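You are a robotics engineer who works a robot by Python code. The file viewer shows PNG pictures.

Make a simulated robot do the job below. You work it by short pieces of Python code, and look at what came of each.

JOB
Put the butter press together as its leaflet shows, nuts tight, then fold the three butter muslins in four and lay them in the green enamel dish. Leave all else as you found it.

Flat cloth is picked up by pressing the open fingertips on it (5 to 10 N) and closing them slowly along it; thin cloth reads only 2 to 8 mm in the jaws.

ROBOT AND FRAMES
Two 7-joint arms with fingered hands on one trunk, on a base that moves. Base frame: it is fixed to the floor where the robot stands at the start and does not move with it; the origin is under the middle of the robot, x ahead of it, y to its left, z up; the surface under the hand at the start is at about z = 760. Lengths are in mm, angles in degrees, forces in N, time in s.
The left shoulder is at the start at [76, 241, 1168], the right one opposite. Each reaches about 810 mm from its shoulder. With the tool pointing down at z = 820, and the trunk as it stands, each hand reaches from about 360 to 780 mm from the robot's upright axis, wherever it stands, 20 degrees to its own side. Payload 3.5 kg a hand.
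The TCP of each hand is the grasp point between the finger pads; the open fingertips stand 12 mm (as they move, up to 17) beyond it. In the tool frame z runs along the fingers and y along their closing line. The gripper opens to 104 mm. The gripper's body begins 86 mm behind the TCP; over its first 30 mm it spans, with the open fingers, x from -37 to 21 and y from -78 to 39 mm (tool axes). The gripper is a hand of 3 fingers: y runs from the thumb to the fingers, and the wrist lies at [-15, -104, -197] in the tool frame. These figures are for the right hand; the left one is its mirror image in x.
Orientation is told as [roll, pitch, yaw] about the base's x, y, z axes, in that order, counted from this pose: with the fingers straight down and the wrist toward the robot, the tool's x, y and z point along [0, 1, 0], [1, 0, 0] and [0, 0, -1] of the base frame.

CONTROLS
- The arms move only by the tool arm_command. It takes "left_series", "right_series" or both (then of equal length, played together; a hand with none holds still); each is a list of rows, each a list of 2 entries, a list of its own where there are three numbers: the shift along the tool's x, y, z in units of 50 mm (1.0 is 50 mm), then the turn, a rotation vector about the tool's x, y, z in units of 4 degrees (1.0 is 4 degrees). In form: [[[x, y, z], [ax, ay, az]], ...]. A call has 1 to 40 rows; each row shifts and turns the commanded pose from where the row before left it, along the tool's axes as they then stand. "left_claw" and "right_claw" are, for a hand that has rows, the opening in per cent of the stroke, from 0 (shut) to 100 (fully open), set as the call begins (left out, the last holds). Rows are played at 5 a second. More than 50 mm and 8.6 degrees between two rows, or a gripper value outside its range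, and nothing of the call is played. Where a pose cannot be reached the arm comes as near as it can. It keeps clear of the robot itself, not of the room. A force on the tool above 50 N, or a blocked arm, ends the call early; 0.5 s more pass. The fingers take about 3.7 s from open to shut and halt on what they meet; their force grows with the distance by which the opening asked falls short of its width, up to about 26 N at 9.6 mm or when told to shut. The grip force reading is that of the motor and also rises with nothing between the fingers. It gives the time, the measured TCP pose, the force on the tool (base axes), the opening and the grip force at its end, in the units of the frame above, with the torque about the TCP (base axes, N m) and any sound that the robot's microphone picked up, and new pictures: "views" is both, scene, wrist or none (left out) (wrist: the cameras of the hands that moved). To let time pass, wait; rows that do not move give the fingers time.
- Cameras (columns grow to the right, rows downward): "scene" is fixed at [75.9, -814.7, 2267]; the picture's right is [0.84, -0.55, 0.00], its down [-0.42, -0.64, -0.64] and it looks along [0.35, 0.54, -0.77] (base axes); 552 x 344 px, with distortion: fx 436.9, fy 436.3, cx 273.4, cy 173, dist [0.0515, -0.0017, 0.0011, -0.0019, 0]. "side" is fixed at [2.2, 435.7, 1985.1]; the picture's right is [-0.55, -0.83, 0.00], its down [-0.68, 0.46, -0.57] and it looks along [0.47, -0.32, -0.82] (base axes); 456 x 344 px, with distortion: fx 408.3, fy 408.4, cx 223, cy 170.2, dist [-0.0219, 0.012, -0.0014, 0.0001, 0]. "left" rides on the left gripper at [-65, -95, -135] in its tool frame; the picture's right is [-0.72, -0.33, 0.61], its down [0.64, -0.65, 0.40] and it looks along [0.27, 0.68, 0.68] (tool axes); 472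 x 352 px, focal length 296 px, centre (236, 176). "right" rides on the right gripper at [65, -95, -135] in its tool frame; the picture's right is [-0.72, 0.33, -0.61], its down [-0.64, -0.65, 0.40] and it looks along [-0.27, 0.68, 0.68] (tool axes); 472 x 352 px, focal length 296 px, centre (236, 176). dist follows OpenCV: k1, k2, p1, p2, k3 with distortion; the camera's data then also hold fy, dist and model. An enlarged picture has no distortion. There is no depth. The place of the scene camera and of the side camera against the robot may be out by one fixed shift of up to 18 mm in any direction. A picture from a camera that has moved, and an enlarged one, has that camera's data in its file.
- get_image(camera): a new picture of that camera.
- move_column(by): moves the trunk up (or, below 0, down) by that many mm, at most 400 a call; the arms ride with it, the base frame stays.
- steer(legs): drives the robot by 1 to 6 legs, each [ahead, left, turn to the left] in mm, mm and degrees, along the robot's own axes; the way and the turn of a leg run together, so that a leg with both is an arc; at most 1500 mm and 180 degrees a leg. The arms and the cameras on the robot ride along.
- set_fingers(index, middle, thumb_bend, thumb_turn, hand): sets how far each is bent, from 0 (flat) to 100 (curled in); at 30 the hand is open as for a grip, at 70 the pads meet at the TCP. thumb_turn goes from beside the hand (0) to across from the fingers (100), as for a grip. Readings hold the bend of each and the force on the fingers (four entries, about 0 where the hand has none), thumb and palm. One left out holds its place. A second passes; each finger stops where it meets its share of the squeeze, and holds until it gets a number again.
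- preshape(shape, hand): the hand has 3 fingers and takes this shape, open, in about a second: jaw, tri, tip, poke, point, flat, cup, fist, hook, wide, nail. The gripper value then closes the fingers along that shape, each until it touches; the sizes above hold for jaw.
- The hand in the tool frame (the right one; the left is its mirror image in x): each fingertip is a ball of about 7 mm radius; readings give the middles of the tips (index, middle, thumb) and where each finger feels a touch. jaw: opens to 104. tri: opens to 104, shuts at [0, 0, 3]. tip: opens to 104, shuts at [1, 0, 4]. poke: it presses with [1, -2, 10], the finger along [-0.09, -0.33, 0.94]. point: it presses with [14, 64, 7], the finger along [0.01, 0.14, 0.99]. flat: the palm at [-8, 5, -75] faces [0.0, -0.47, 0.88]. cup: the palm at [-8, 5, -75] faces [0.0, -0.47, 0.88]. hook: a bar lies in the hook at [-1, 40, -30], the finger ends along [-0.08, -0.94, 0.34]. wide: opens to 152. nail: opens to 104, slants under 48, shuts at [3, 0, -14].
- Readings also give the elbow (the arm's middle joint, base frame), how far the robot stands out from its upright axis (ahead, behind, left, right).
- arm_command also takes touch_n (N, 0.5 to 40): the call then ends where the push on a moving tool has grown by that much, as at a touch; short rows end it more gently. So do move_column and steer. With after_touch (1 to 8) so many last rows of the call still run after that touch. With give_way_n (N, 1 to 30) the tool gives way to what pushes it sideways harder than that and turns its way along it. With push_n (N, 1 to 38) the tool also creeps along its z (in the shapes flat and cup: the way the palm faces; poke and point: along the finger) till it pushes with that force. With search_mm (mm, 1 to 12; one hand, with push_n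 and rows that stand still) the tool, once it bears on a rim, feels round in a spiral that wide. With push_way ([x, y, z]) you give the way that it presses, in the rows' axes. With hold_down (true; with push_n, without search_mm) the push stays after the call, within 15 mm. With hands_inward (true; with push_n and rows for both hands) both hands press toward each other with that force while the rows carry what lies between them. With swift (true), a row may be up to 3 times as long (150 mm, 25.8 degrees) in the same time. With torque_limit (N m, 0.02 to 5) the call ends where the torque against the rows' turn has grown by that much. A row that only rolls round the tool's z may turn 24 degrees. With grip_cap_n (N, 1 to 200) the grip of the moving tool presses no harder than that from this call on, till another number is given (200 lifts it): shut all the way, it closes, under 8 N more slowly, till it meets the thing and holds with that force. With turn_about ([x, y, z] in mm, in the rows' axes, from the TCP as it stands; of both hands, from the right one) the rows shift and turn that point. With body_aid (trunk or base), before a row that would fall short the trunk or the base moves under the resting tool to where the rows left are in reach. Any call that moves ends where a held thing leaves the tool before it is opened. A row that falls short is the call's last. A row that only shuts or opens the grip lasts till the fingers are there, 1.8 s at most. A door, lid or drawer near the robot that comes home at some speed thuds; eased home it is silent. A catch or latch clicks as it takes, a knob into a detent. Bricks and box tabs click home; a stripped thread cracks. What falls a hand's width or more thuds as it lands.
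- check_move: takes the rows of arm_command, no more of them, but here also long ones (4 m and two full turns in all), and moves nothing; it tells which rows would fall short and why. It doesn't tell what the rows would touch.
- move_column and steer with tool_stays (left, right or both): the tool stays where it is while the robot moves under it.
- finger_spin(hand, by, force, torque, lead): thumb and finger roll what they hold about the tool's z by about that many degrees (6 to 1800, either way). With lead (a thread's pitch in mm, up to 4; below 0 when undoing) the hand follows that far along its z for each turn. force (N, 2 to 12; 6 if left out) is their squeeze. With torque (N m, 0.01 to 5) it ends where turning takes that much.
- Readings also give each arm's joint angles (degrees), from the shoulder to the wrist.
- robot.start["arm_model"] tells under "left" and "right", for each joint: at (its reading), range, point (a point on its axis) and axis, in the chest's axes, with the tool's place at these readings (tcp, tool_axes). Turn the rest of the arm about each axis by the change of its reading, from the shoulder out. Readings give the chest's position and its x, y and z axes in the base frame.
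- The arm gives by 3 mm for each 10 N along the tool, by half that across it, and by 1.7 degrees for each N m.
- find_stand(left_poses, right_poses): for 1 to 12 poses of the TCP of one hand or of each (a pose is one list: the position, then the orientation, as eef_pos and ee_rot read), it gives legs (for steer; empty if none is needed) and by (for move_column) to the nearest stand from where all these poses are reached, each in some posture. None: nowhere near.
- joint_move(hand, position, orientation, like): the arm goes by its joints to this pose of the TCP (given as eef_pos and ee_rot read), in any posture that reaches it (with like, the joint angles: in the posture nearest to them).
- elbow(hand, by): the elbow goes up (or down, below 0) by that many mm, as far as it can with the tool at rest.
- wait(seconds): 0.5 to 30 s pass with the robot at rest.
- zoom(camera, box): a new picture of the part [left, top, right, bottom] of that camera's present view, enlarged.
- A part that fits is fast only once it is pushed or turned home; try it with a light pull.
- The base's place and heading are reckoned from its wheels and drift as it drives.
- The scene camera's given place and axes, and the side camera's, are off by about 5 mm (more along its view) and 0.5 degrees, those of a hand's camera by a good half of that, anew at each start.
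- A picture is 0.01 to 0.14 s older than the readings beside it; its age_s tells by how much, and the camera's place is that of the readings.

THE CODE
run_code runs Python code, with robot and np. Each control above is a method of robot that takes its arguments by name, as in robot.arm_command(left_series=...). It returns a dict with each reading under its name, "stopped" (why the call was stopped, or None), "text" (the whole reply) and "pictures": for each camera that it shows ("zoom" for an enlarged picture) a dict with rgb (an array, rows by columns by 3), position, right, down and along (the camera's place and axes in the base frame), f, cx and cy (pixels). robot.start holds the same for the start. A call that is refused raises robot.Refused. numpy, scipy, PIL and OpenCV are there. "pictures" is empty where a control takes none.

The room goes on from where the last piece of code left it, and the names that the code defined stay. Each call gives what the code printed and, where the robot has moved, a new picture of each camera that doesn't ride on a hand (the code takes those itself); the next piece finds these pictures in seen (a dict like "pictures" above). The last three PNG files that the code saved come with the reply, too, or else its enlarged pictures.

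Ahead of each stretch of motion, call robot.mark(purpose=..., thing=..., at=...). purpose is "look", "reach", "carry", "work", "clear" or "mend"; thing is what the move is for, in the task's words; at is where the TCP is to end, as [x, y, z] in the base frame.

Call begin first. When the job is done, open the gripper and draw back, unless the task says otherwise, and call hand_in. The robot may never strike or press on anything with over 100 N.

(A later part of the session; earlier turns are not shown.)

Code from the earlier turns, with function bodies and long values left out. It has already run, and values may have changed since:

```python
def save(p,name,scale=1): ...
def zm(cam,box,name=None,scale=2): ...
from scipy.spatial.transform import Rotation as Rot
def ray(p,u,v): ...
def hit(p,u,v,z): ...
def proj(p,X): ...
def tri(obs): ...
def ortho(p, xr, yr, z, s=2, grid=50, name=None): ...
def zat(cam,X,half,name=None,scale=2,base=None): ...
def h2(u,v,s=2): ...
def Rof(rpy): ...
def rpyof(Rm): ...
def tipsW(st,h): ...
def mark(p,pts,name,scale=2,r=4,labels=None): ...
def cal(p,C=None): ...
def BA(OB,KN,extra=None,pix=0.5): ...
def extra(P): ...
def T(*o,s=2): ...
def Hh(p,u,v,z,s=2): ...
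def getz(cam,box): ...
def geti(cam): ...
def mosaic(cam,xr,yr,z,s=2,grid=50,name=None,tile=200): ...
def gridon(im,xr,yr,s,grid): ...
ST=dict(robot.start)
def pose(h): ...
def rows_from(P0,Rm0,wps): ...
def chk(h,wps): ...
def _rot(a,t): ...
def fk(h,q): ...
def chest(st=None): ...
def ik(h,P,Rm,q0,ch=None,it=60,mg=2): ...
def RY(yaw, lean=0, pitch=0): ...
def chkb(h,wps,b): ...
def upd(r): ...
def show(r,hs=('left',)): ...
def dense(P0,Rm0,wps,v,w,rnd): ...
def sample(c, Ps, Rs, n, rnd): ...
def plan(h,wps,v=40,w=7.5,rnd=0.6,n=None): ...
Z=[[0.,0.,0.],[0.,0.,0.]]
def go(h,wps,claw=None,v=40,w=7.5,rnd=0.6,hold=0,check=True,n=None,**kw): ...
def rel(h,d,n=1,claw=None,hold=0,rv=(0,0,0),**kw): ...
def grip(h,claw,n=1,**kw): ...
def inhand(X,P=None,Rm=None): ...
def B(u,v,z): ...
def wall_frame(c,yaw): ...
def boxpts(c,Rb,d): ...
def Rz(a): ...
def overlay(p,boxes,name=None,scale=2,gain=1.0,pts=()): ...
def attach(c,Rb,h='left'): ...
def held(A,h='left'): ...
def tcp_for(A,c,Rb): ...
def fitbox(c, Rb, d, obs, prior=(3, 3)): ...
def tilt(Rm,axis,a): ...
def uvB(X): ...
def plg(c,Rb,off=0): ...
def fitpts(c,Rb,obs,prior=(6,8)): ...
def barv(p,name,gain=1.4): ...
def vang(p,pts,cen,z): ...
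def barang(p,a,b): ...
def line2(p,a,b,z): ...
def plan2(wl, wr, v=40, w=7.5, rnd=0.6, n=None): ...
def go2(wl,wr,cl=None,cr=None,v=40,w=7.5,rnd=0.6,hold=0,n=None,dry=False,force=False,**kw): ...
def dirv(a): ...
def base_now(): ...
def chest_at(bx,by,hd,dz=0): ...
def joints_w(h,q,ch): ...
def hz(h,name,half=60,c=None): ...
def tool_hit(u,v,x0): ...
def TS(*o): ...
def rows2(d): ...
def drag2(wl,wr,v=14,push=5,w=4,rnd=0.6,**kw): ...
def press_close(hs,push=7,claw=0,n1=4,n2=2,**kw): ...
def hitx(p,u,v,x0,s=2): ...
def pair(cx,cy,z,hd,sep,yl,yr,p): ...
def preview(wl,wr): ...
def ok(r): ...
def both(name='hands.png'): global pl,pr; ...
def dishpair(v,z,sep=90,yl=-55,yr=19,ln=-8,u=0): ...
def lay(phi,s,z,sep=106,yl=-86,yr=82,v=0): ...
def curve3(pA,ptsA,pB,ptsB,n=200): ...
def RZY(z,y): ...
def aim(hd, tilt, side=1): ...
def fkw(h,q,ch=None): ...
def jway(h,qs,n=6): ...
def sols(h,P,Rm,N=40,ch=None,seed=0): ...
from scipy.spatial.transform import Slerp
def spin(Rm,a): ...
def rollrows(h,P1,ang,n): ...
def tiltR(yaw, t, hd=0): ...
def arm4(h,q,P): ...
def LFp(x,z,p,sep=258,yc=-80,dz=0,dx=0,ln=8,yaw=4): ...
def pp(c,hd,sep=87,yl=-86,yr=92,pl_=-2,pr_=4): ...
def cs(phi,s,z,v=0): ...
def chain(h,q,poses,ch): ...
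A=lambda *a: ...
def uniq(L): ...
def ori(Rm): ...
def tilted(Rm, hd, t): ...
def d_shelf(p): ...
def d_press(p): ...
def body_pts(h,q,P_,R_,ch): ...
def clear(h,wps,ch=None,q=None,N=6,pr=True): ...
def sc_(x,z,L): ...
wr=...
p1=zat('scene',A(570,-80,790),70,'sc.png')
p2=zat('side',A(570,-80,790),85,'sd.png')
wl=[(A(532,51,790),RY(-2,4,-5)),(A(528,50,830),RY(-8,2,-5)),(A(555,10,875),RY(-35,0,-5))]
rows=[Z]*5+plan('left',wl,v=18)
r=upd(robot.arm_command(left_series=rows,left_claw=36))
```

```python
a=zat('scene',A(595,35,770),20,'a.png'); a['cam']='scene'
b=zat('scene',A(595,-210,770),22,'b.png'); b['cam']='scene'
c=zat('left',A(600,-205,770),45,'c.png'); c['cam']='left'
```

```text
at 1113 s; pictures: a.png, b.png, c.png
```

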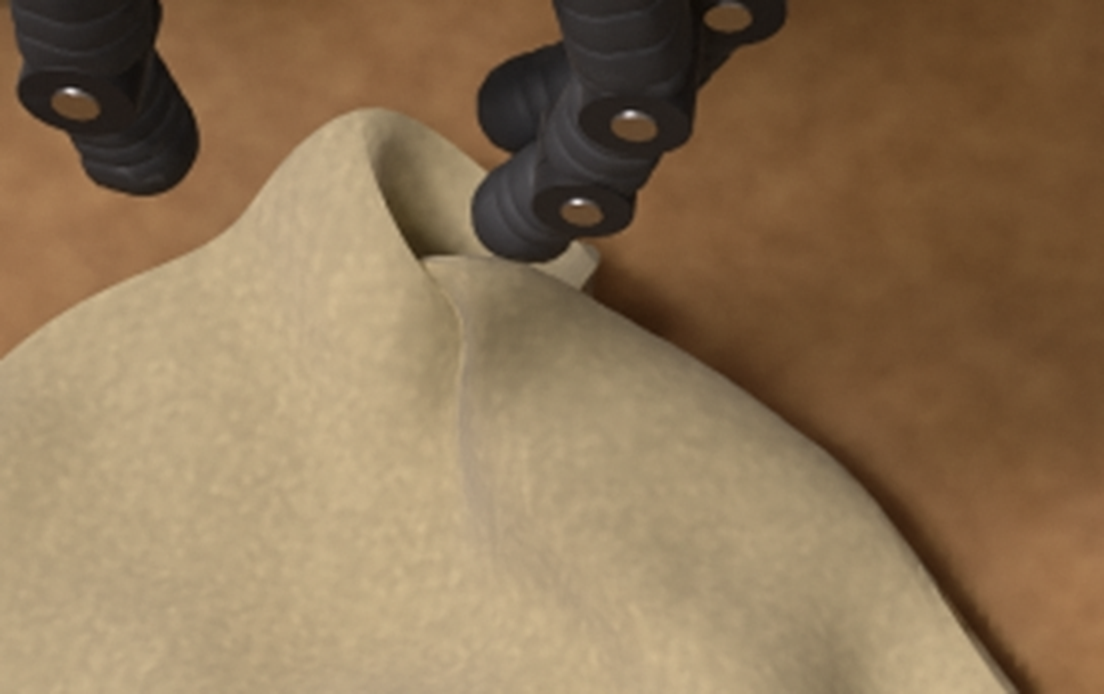

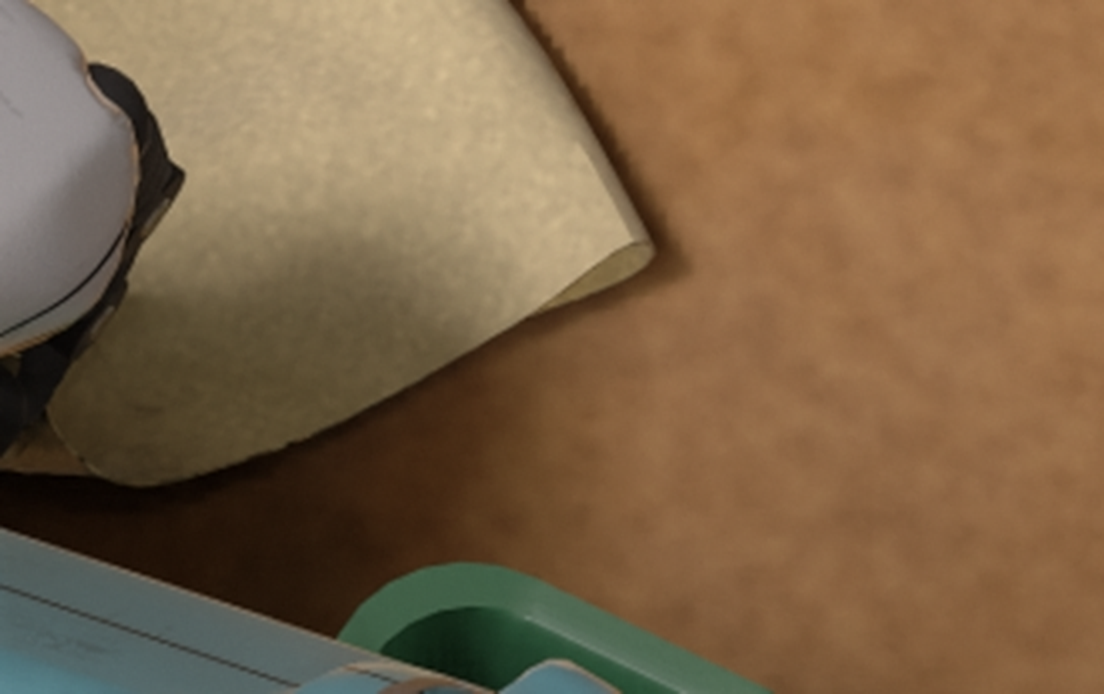

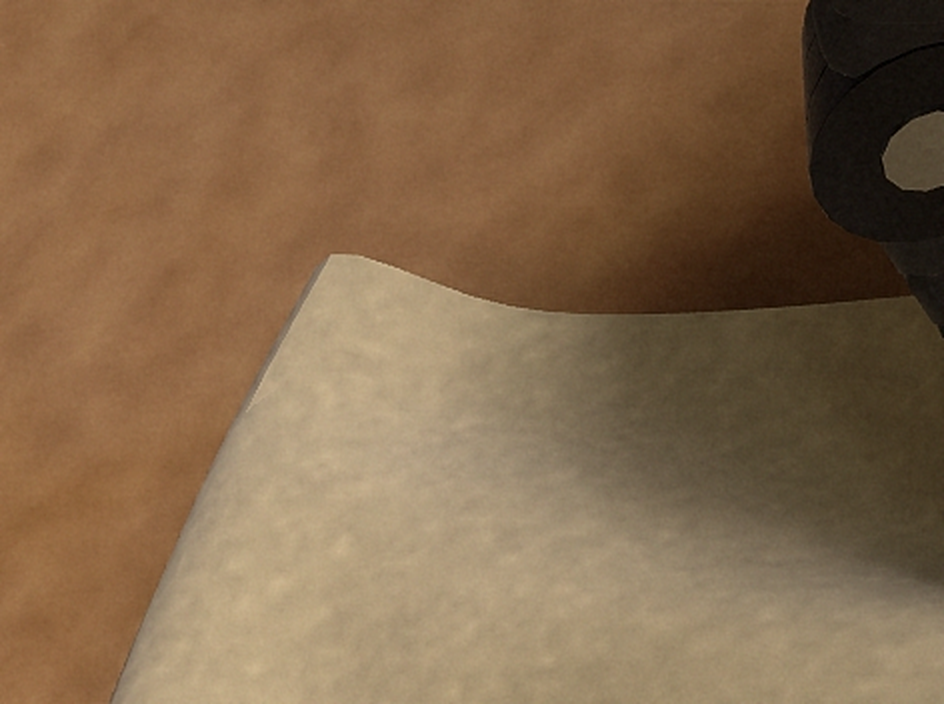

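```python
for ln in (0,8,-8):
    wl=[(A(600,-110,860),RY(-75,ln,-8)),(A(612,-198,812),RY(-88,ln,-10)),(A(611,-199,777),RY(-88,ln,-10))]
    clear('left',wl); go2(wl,None,v=35,dry=True)
```

```text
left {'err': (28.5, [611.0, -199.0, 777.0]), 'shelf': (69, 'wrist', [563.0, -10.0, 872.0]), 'press': (123, 'elbow', [610.0, -183.0, 820.0]), 'low': (55, 'knuckle', [611.0, -199.0, 777.0])} [ 80. -21. -88.   4. 107. -67. -82.]
CHECK: ['left hand would fall short: row 10, 11 (row 10: the arm is stretched; short by 9.0 mm and 1.0 degrees; the last pose is in reach with the trunk moved by -150.0 mm; with body_aid the robot looks for a place from which the rows are in reach)']
left {'err': (40.3, [611.0, -199.0, 777.0]), 'shelf': (68, 'wrist', [563.0, -10.0, 872.0]), 'press': (123, 'elbow', [611.0, -199.0, 777.0]), 'low': (54, 'knuckle', [611.0, -199.0, 777.0])} [ 81. -21. -91.   4. 113. -73. -79.]
CHECK: ['left hand would fall short: row 9, 10, 11 (row 9: the arm is stretched; short by 31.0 mm and 4.0 degrees; the last pose is in reach with the trunk moved by -200.0 mm; with body_aid the robot looks for a place from which the rows are in reach)']
left {'err': (0.1, [611.0, -199.0, 777.0]), 'shelf': (71, 'wrist', [570.0, -30.0, 870.0]), 'press': (100, 'elbow', [611.0, -199.0, 777.0]), 'low': (55, 'knuckle', [611.0, -199.0, 777.0])} [ 83.  -8. -98.  37. 105. -53. -65.]
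ok 12 rows
at 1113 s; pictures: scene, side
```

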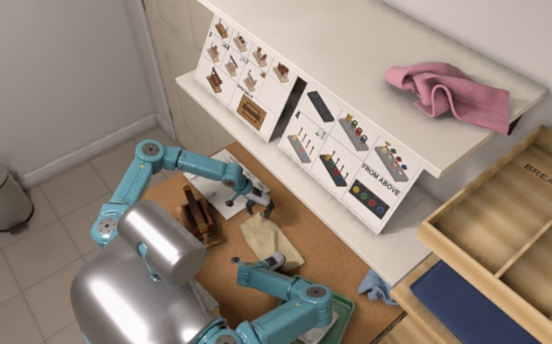

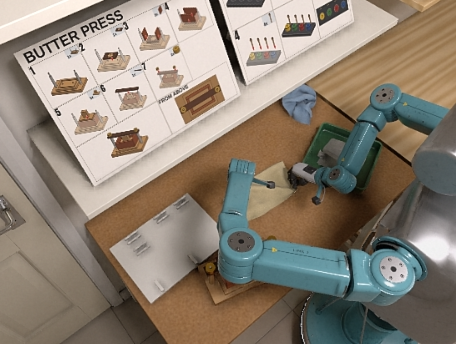

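```python
def hh(wl,wr,N=6,ch=None):
    ch=ch or chest(); st={h:(ST[h+'_joint angles'],)+pose(h) for h in('left','right')}; best=(1e9,)
    n=len(wl or wr)
    for i in range(n):
        for t in np.linspace(0,1,N+1)[1:]:
            B={}
            for h,w_ in (('left',wl),('right',wr)):
                q,P0,R0=st[h]; P1,R1=w_[i] if w_ else (P0,R0)
                P_=P0+(P1-P0)*t; R_=Slerp([0,1],Rot.from_matrix([R0,R1]))(t).as_matrix(); q=ik(h,P_,R_,q,ch)[0]
                st[h]=(q,P1,R1) if t==1 else (q,P0,R0); B[h]=body_pts(h,q,P_,R_,ch)
            for p,r,a in B['left']:
                for p2,r2,b in B['right']:
                    d=np.linalg.norm(p-p2)-r-r2
                    if d<best[0]: best=(round(d),a,b,i,round(t,2))
    print('hand-hand',best)
Rl=RY(-88,-8,-10)
wl=[(A(604,-100,865),RY(-75,-6,-8)),(A(614,-185,830),Rl),(A(613,-199,800),Rl)]
clear('left',wl); hh(wl,None); hh(wl+[(A(611,-199,776),Rl)],None)
```

```text
left {'err': (0.1, [614.0, -187.0, 825.0]), 'shelf': (68, 'wrist', [572.0, -27.0, 872.0]), 'press': (112, 'elbow', [613.0, -199.0, 800.0]), 'low': (78, 'knuckle', [613.0, -199.0, 800.0])} [ 86.  -7. -98.  41. 106. -54. -62.]
hand-hand (29, 'thumb', 'knuckle', 2, np.float64(1.0))
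hand-hand (17, 'cam', 'hand', 3, np.float64(1.0))
at 1113 s; pictures: none, as the robot has not moved
```

```python
robot.mark(purpose='reach',thing='olive butter muslin',at=[611,-199,776])
r=go('left',wl,v=35,hold=1)
a=hz('left','l1.png',70)
b=zat('scene',A(600,-205,775),22,'b.png'); b['cam']='scene'
```

```text
t 1115.5 stopped: None
left pos [613.8, -199.0, 799.9] rot [8.1, 10.1, -86.4] F [-0.2, 0.9, 0.9] T [-0.06, -0.02, 0.01] gap 36.5 gf 0.0 tips [[-6.3, 25.9, 4.0], [11.2, 26.3, 3.9], [0.5, -26.8, 2.8]] ff [0.0, 0.1, 0.0, 0.0, 0.0, 0.1] q [84.9, -7.3, -97.0, 39.9, 104.5, -54.3, -62.1]
left joints allow a turn about the tool's z of: [10.0, -20.0]
at 1116 s; pictures: scene, side, l1.png, b.png
```

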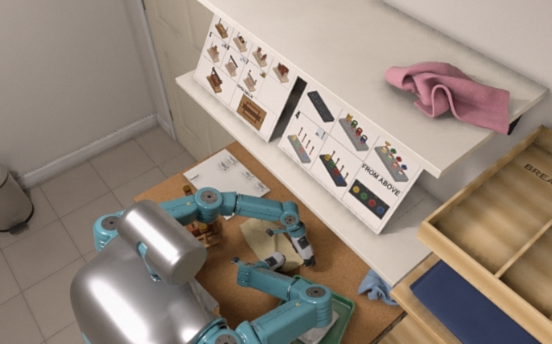

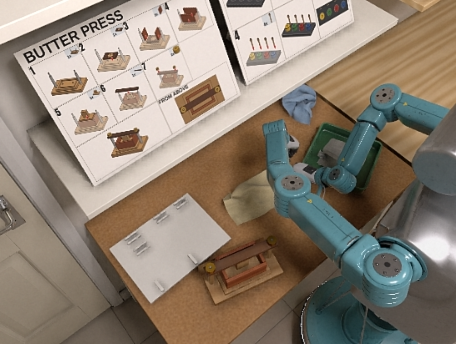

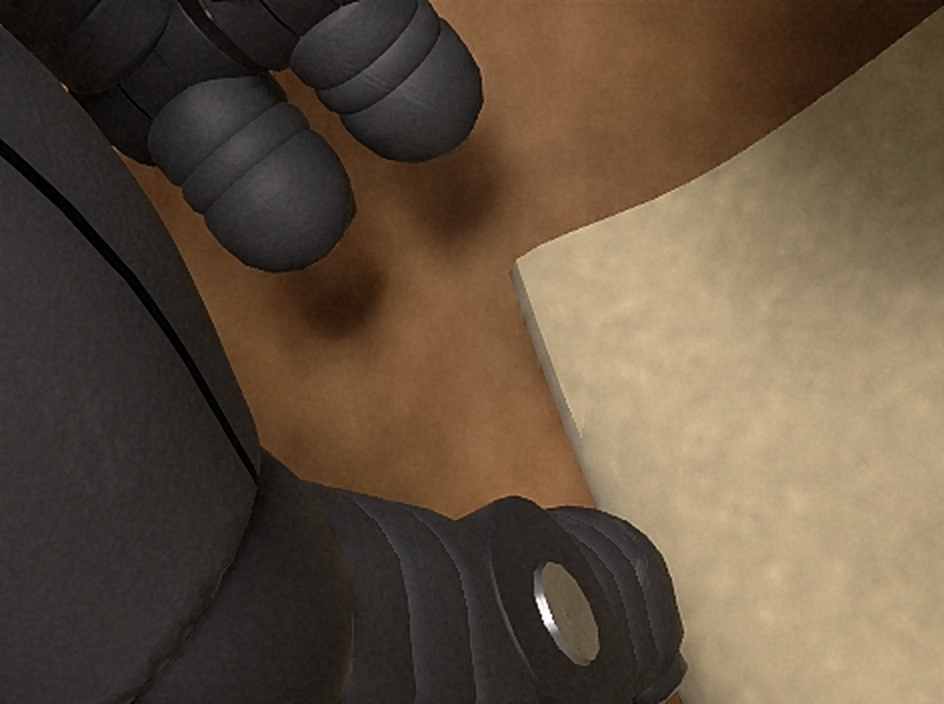

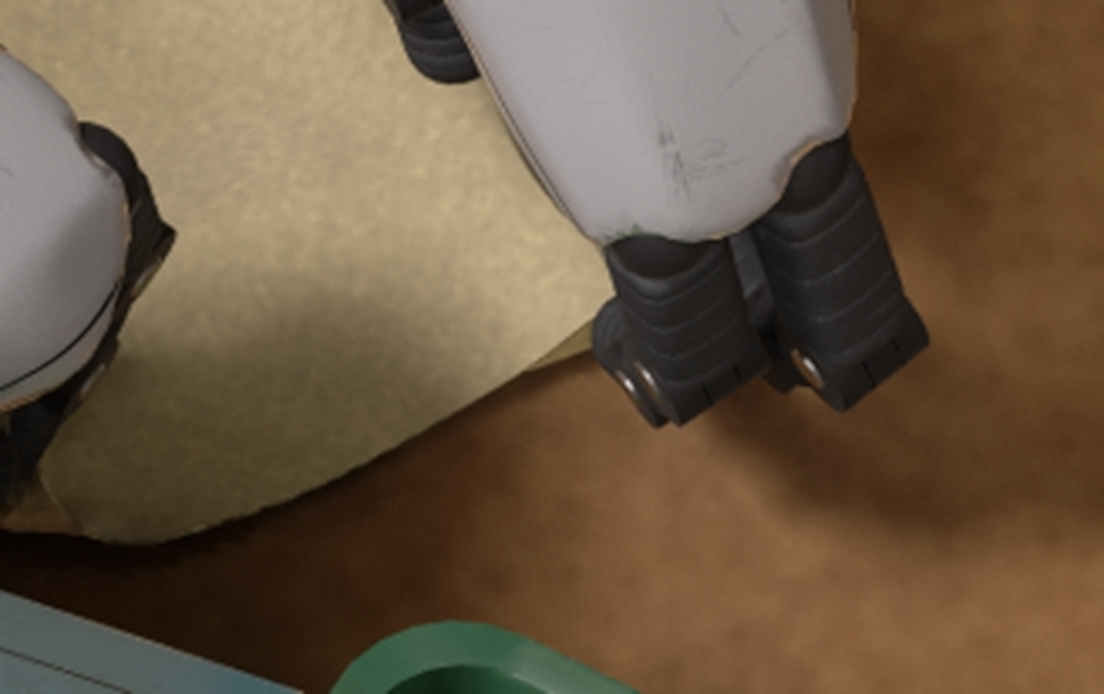

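```python
for uv,z in [((516,262),773),((545,244),774),((700,177),768),((820,95),765),((580,450),772),((680,695),770)]:
    print(uv,Hh(a,*uv,z).round(1))
P,Rm=pose('left')
for t in ST['left_fingertips']: print((P+Rm@np.array(t)).round(1))
print(TS((a,516,262),(c,332,255)))
```

```text
(516, 262) [ 618.5 -212.6  773. ]
(545, 244) [ 614.1 -211.5  774. ]
(700, 177) [ 598.7 -209.2  768. ]
(820, 95) [ 585.  -209.1  765. ]
(580, 450) [ 622.5 -193.6  772. ]
(680, 695) [ 626.3 -170.3  770. ]
[ 609.7 -224.   790.6]
[ 627.  -223.7  793. ]
[ 613.  -172.1  801.9]
(array([ 617.7, -211.8,  774.5]), array([0.1, 0.1]))
at 1116 s; pictures: none, as the robot has not moved
```

```python
Rl=RY(-88,-8,-7)
r=go('left',[(A(609,-196,786),Rl),(A(608,-195,776),Rl)],v=12,hold=1,touch_n=4)
r=upd(robot.arm_command(left_series=[Z]*9,left_claw=0,push_n=2.5)); show(r)
a=hz('left','l1.png',70)
b=zat('scene',A(600,-205,775),22,'b.png'); b['cam']='scene'
```

```text
t 1117.2 stopped: None
left pos [608.2, -195.4, 776.0] rot [8.2, 6.6, -86.9] F [-0.6, 0.9, 0.3] T [-0.08, -0.08, 0.05] gap 36.5 gf 0.1 tips [[-6.3, 25.9, 4.0], [11.2, 26.3, 3.9], [0.5, -26.8, 2.8]] ff [0.0, 0.0, 0.0, 0.0, 0.1, 0.0] q [81.1, -4.8, -95.0, 41.0, 104.8, -51.5, -66.3]
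left joints allow a turn about the tool's z of: [10.0, -20.0]
t 1121.2 stopped: None
left pos [608.6, -195.0, 773.0] rot [8.2, 6.6, -86.9] F [-0.8, 0.2, 2.8] T [-0.05, -0.12, 0.03] gap 0.0 gf 11.8 tips [[-7.2, 2.2, 3.3], [10.9, -1.6, 2.9], [0.0, -4.3, 2.4]] ff [0.1, 0.0, 0.0, 0.0, 0.0, 0.1] q [80.6, -5.2, -94.7, 39.9, 104.8, -51.5, -67.1]
left_mean force: [-0.66, -0.12, 2.36] | right_mean force: [-0.19, 0.61, 0.72] | left joints allow a turn about the tool's z of: [10.0, -20.0]
at 1121 s; pictures: scene, side, l1.png, b.png
```

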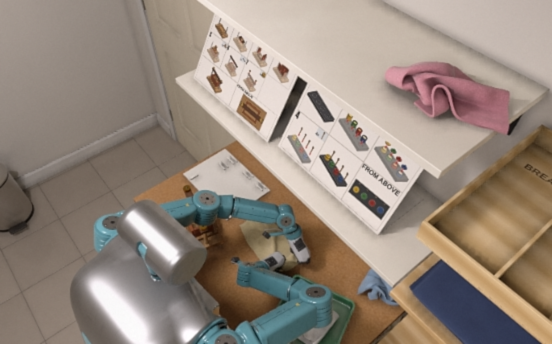

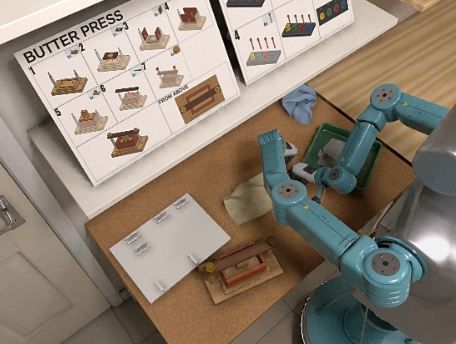

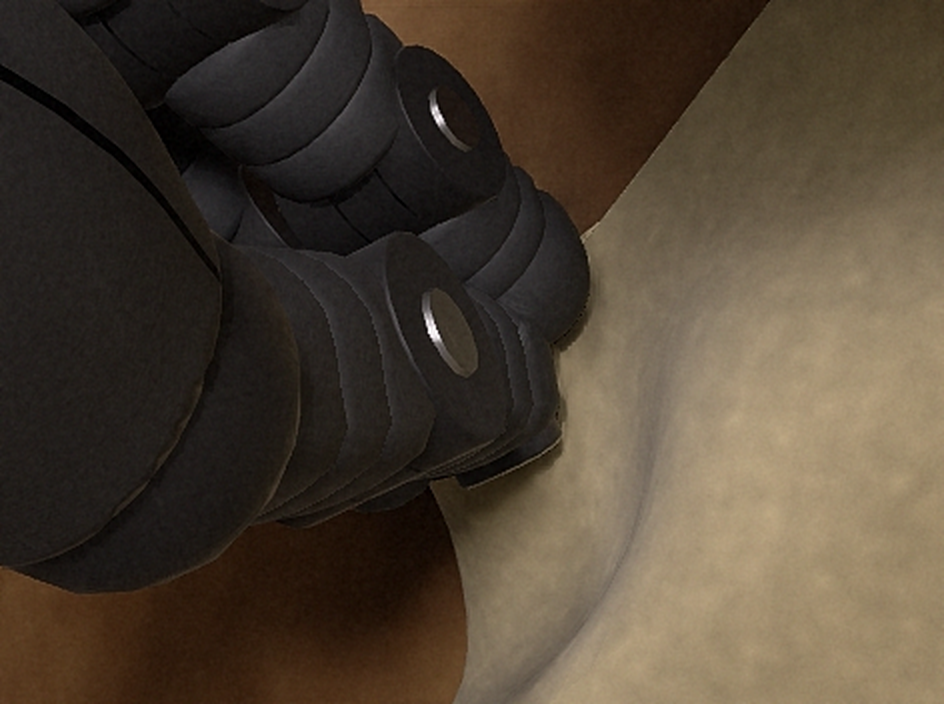

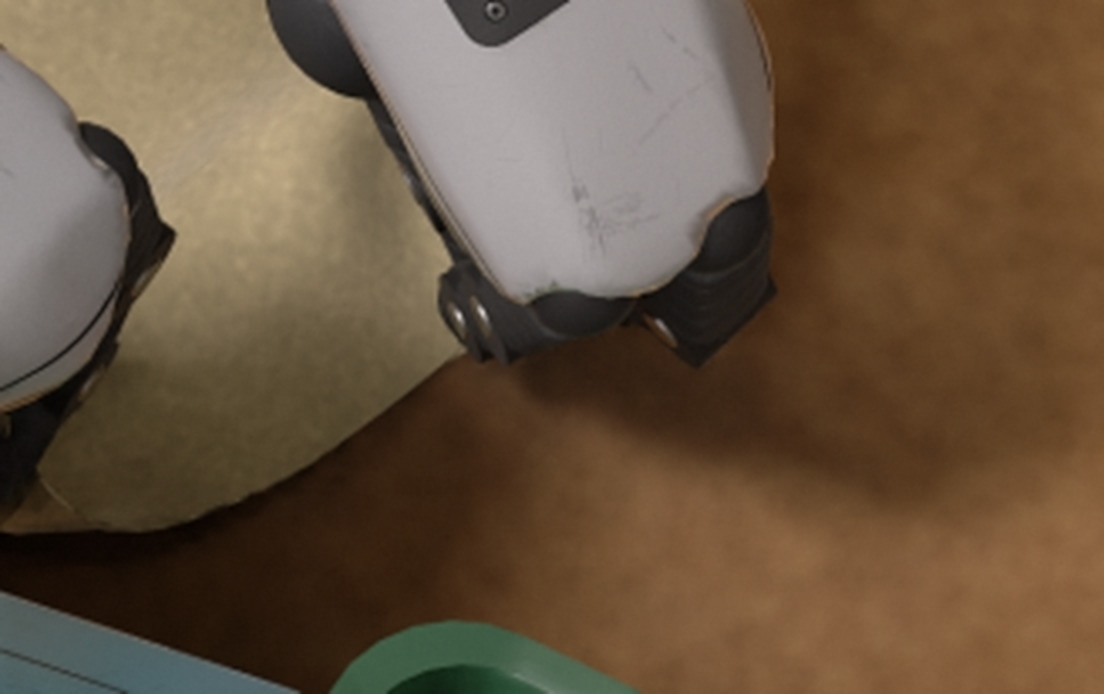

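```python
robot.mark(purpose='mend',thing='olive butter muslin',at=[607,-185,772])
Rl=RY(-86,-7,1)
rows=plan('left',[(A(608,-191,785),RY(-87,-7,-3)),(A(607,-186,787),Rl)],v=8)+[Z]*2
r=upd(robot.arm_command(left_series=rows,left_claw=29)); show(r)
a=hz('left','l1.png',70)
b=zat('scene',A(600,-205,775),22,'b.png'); b['cam']='scene'
P,Rm=pose('left')
for t in ST['left_fingertips']: print((P+Rm@np.array(t)).round(1))
```

```text
t 1122.7 stopped: None
left pos [607.0, -186.5, 786.9] rot [6.8, -0.9, -86.2] F [-0.4, -0.3, -0.3] T [0.07, -0.08, 0.02] gap 28.6 gf 0.0 tips [[-5.7, 21.8, 3.6], [10.5, 21.5, 3.9], [0.0, -22.4, 3.1]] ff [0.0, 0.0, 0.1, 0.0, 0.0, 0.0] q [79.2, 0.7, -89.3, 44.9, 108.7, -51.6, -70.6]
left_mean force: [-0.48, -0.47, -0.29] | right_mean force: [-0.41, 0.48, 0.75] | left joints allow a turn about the tool's z of: [10.0, -20.0]
[ 603.2 -208.7  783. ]
[ 619.3 -207.3  784.6]
[ 605.9 -164.2  783.5]
at 1123 s; pictures: scene, side, l1.png, b.png
```

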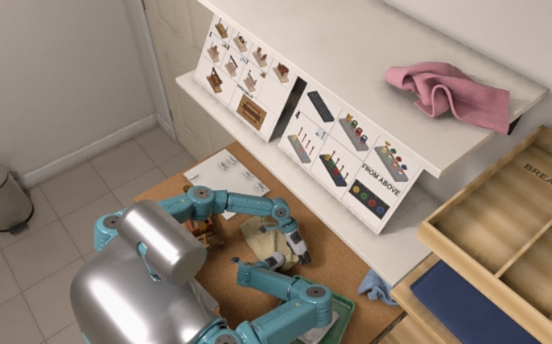

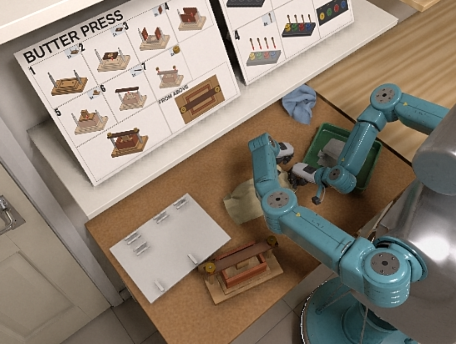

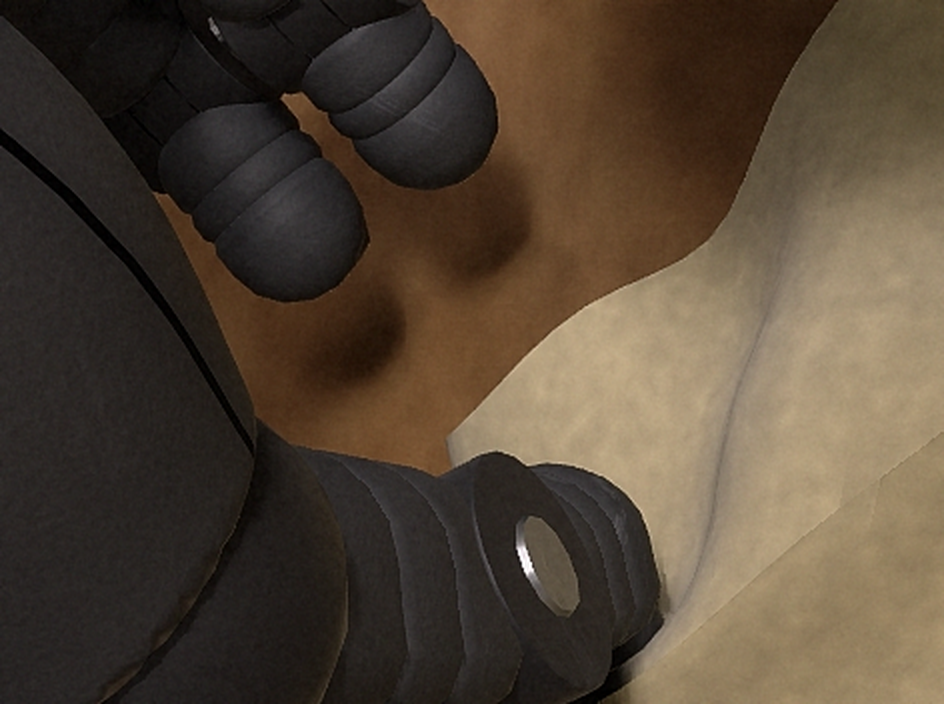

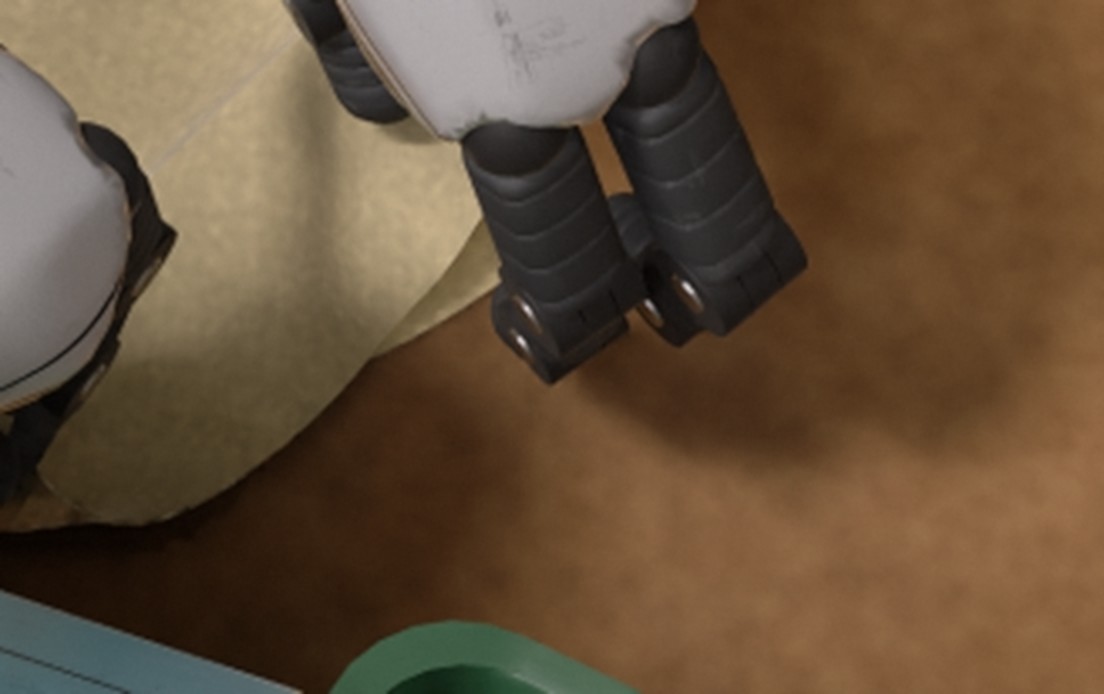

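```python
both('hands.png')
p1=zat('scene',A(570,-110,780),55,'sc.png'); p1['cam']='scene'
p2=zat('side',A(570,-90,780),70,'sd.png'); p2['cam']='side'
curve3(a,[(447,438),(520,362),(600,298),(705,243),(740,195),(800,55)],b,[(495,205),(480,222),(440,275),(405,315),(375,355),(330,405),(280,455),(200,505),(150,522)])
```

```text
(447, 438) -> [495. 205.] [ 615.5 -187.3  772.9] 3.5
(520, 362) -> [484. 218.] [ 609.6 -189.4  772. ] 0.0
(600, 298) -> [446. 267.] [ 601.1 -191.6  768.7] 0.1
(705, 243) -> [398. 324.] [ 591.7 -193.   762.8] 0.0
(740, 195) -> [378. 351.] [ 586.6 -194.9  762.6] 0.0
(800, 55) -> [327. 408.] [ 573.5 -199.9  766.4] 0.1
at 1123 s; pictures: hands.png, sc.png, sd.png
```

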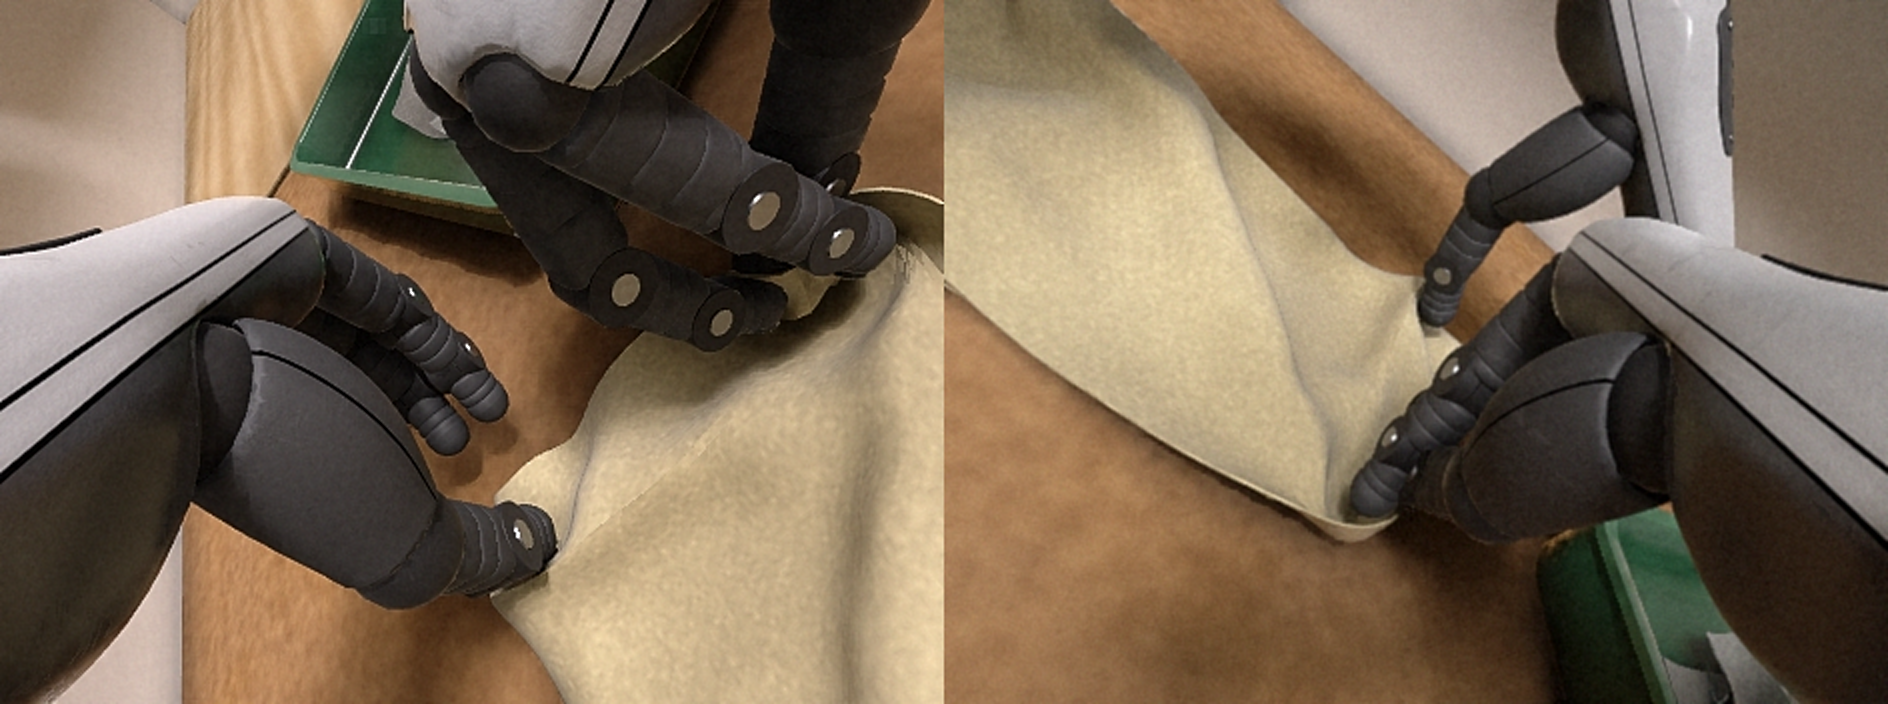

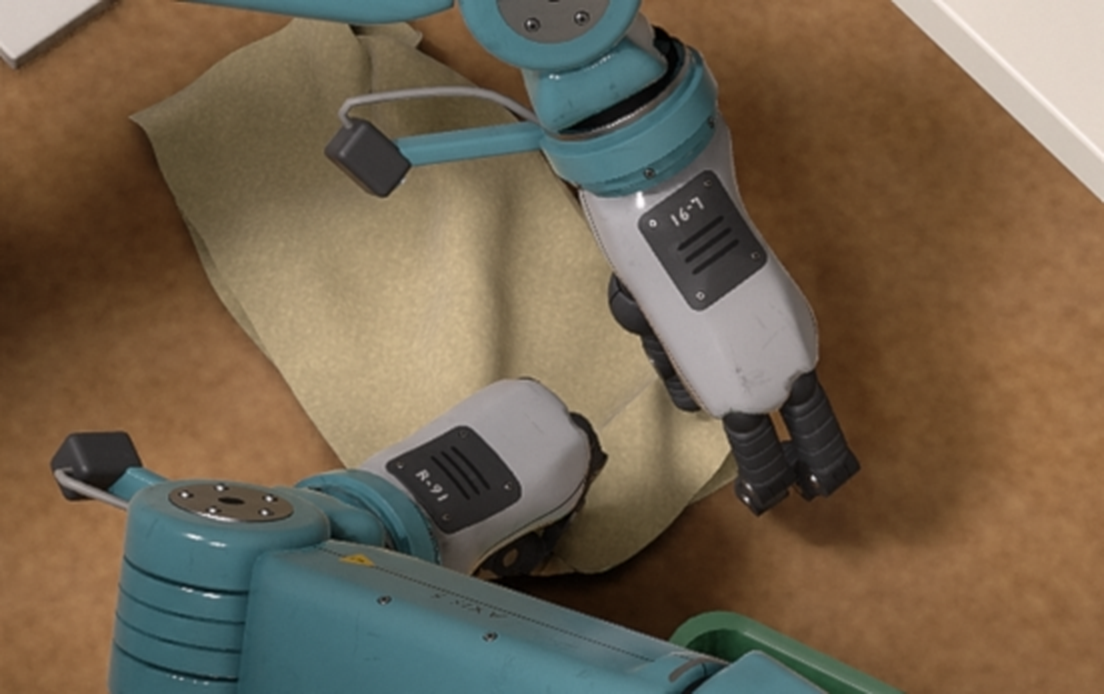

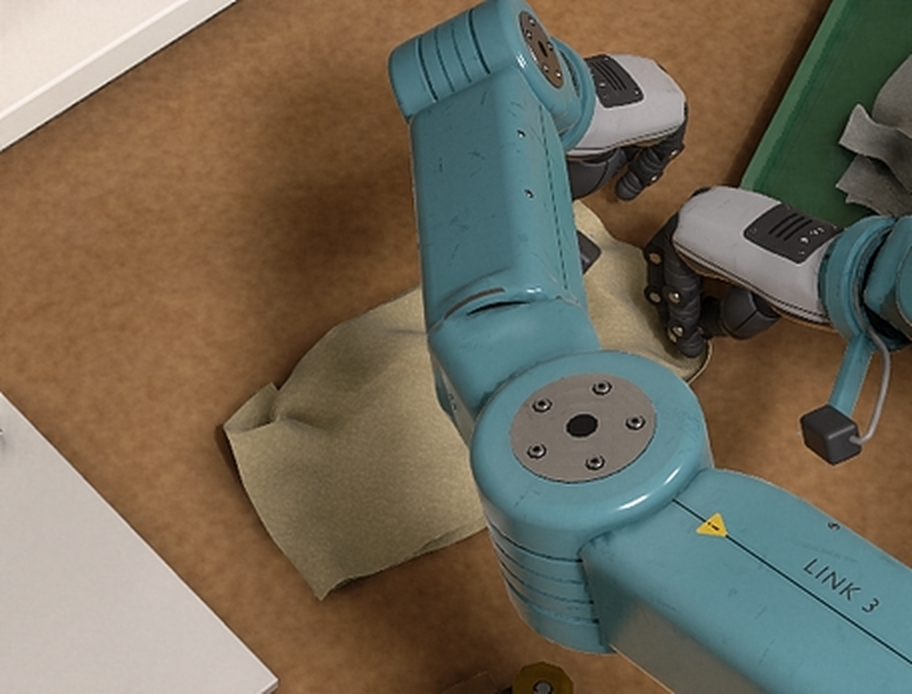

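```python
Rl=RY(-86,-6,1)
r=go('left',[(A(607,-187,802),Rl),(A(607,-176,803),Rl),(A(607,-177,779),Rl)],v=10,rnd=0.5,hold=1)
a=hz('left','l1.png',70)
b=zat('scene',A(600,-195,775),22,'b.png'); b['cam']='scene'
P,Rm=pose('left')
for t in ST['left_fingertips']: print((P+Rm@np.array(t)).round(1))
```

```text
t 1124.6 stopped: None
left pos [606.7, -176.3, 779.4] rot [6.1, -1.0, -86.2] F [-1.0, 0.1, 1.6] T [0.15, -0.12, 0.07] gap 28.8 gf 0.0 tips [[-5.7, 21.8, 3.6], [10.5, 21.5, 3.9], [0.0, -22.4, 3.1]] ff [0.0, 0.0, 0.0, 0.1, 0.0, 0.1] q [78.0, 0.8, -87.7, 42.7, 108.6, -53.1, -73.1]
left joints allow a turn about the tool's z of: [10.0, -20.0]
[ 602.9 -198.5  775.6]
[ 619.  -197.1  777. ]
[ 605.5 -154.   775.9]
at 1125 s; pictures: scene, side, l1.png, b.png
```

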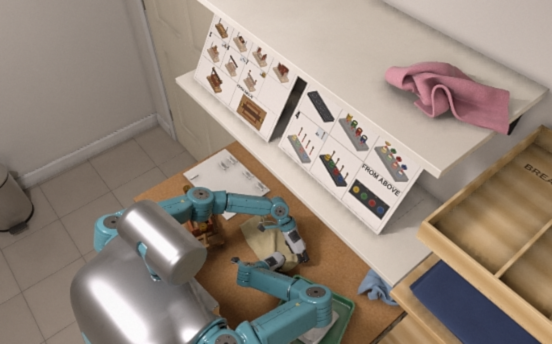

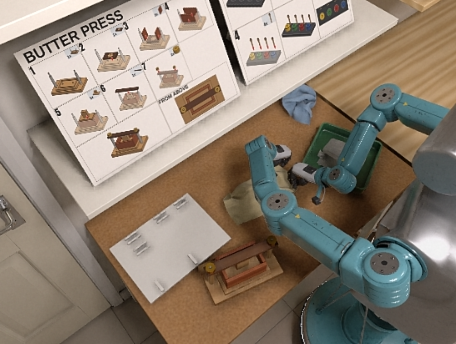

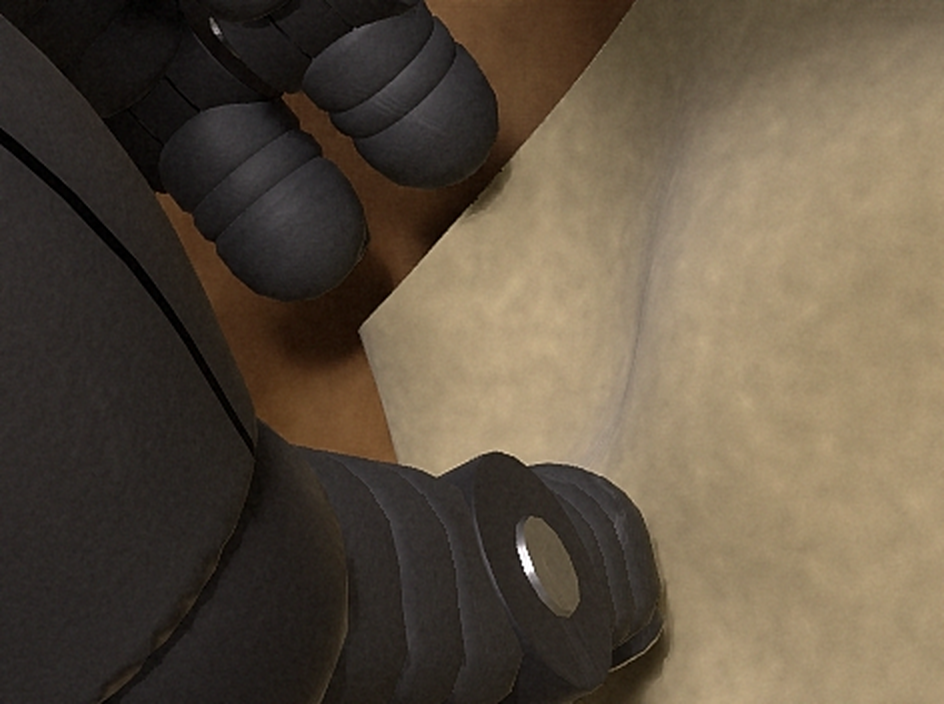

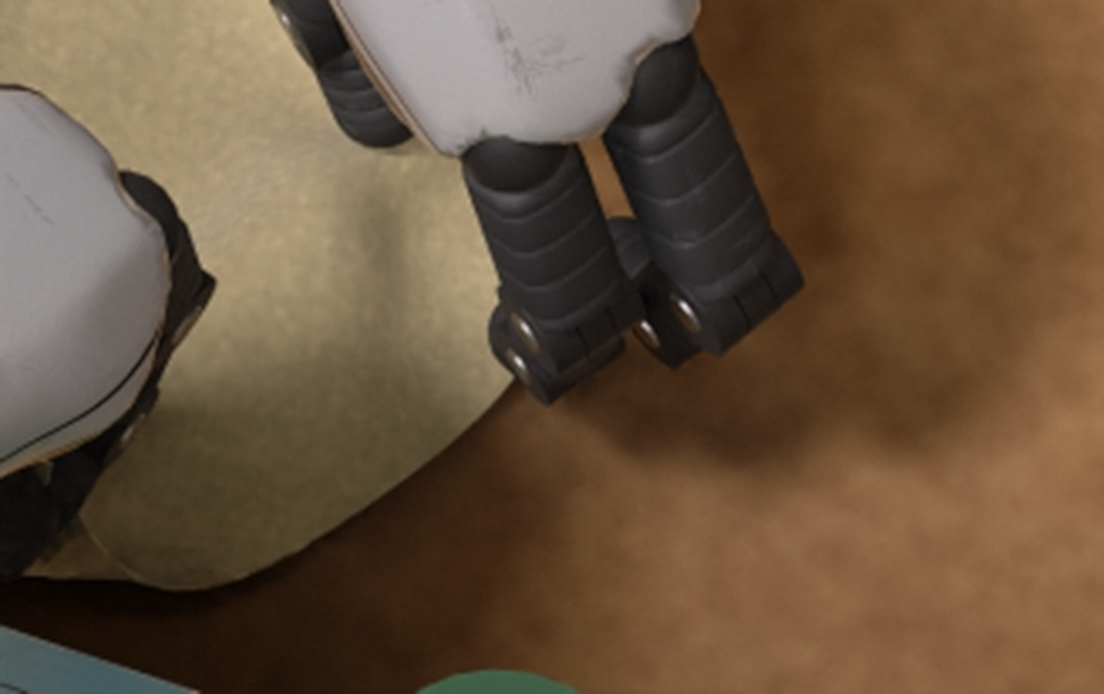

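```python
r=press_close(('left',),push=6,n1=6,n2=8)
a=hz('left','l1.png',70)
b=zat('right',A(607,-176,775),45,'b.png'); b['cam']='right'
```

```text
t 1126.1 stopped: None
left pos [607.4, -176.8, 772.5] rot [6.1, -1.0, -86.2] F [-0.7, 0.3, 2.2] T [-0.01, -0.06, 0.04] gap 29.0 gf 0.0 tips [[-5.7, 21.8, 3.6], [10.5, 21.5, 3.9], [0.0, -22.4, 3.1]] ff [0.1, 0.0, 0.0, 0.0, 0.1, 0.0] q [77.2, -0.2, -87.2, 40.4, 108.8, -53.2, -74.8]
left_mean force: [-0.63, 0.1, 1.02] | right_mean force: [-0.4, 0.5, 0.75] | left joints allow a turn about the tool's z of: [10.0, -20.0]
t 1129.5 stopped: None
left pos [608.7, -179.0, 773.1] rot [6.2, -1.4, -86.2] F [-0.6, -0.4, 6.8] T [-0.1, -0.11, 0.06] gap 0.0 gf 12.3 tips [[-6.8, 14.5, 3.9], [11.3, -3.7, 2.1], [-0.9, 2.1, 2.1]] ff [0.1, 0.1, 0.1, 0.0, 0.0, 0.0] q [77.0, -0.8, -86.7, 39.3, 109.0, -53.4, -75.5]
left_mean force: [-0.74, -1.44, 5.83] | right_mean force: [-0.4, 0.46, 0.78] | left joints allow a turn about the tool's z of: [10.0, -20.0]
at 1129 s; pictures: scene, side, l1.png, b.png
```

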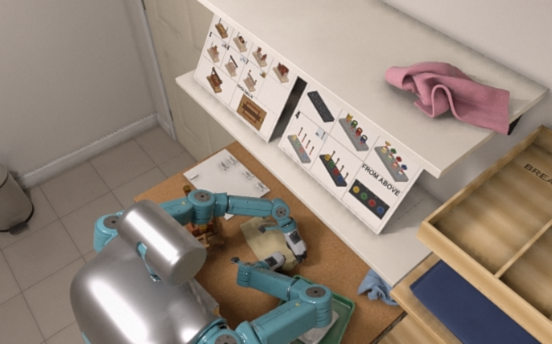

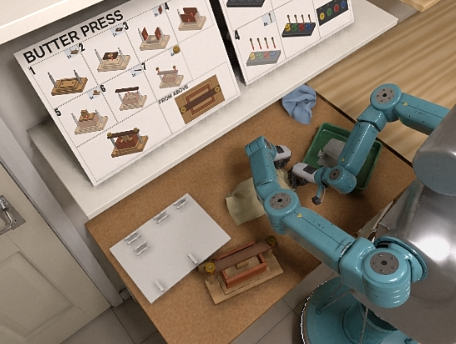

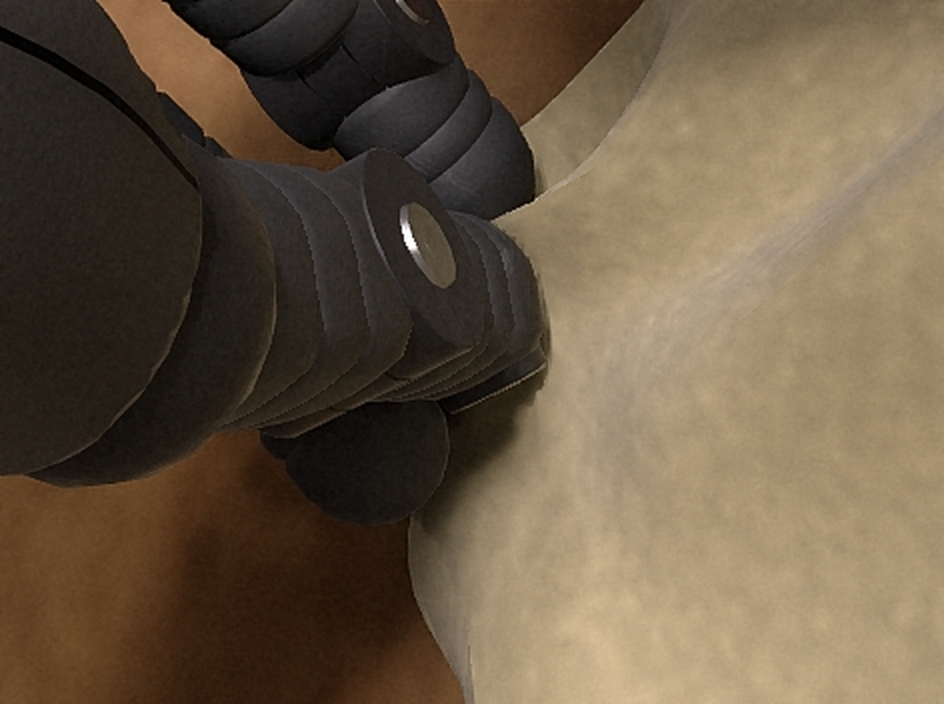

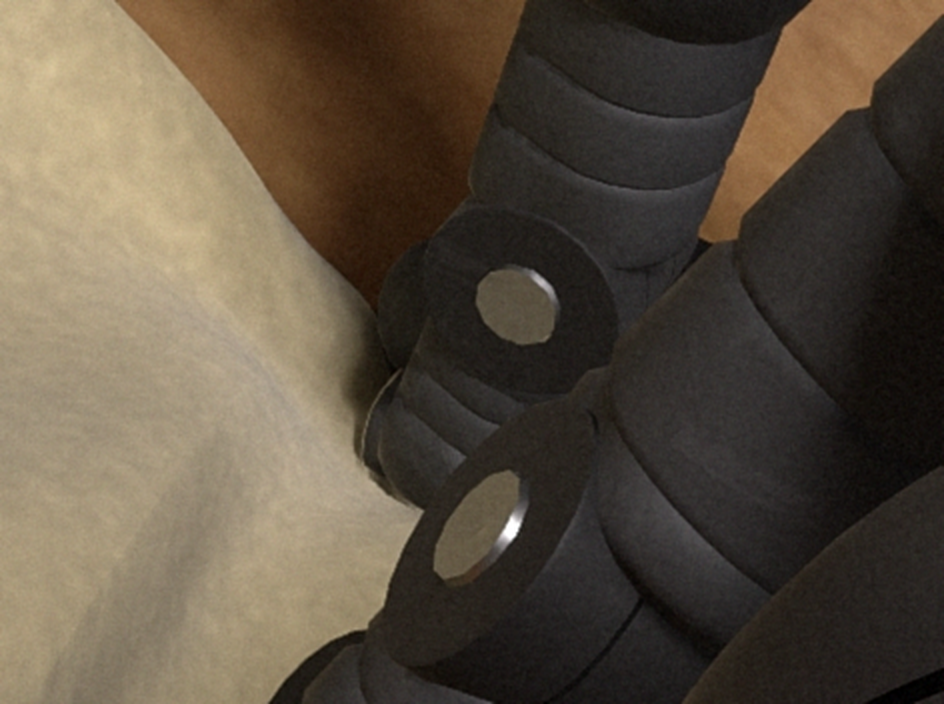

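```python
WL=[(A(609,-178,800),RY(-86,-6,1)),(A(611,-150,852),RY(-86,-5,2)),(A(612,-85,878),RY(-86,-6,6)),(A(612,-15,848),RY(-84,-10,12)),(A(612,22,805),RY(-82,-12,14)),(A(612,28,792),RY(-82,-12,14))]
WR=[(A(514,-178,806),RY(10,0,14)),(A(511,-154,856),RY(30,18,18)),(A(509,-80,888),RY(62,32,8)),(A(508,0,852),RY(85,36,-6)),(A(508,38,803),RY(90,36,-12)),(A(508,44,790),RY(90,36,-12))]
clear('left',WL); clear('right',WR); hh(WL,WR)
go2(WL,WR,v=22,dry=True);
```

```text
left {'err': (0.2, [612.0, -3.0, 834.0]), 'shelf': (82, 'wrist', [612.0, -85.0, 878.0]), 'press': (52, 'forearm', [612.0, 28.0, 792.0]), 'low': (62, 'knuckle', [609.0, -179.0, 778.0])} [  73.   23.  -72.   38.  124.  -66. -106.]
right {'err': (0.2, [508.0, 40.0, 799.0]), 'shelf': (48, 'elbow', [509.0, -92.0, 883.0]), 'press': (11, 'wrist', [508.0, 44.0, 790.0]), 'low': (56, 'knuckle', [508.0, 44.0, 790.0])} [  84.  -21. -113.   60.   39.  -53.   23.]
hand-hand (19, 'hand', 'knuckle', 0, np.float64(0.17))
ok 20 rows
at 1129 s; pictures: scene, side
```

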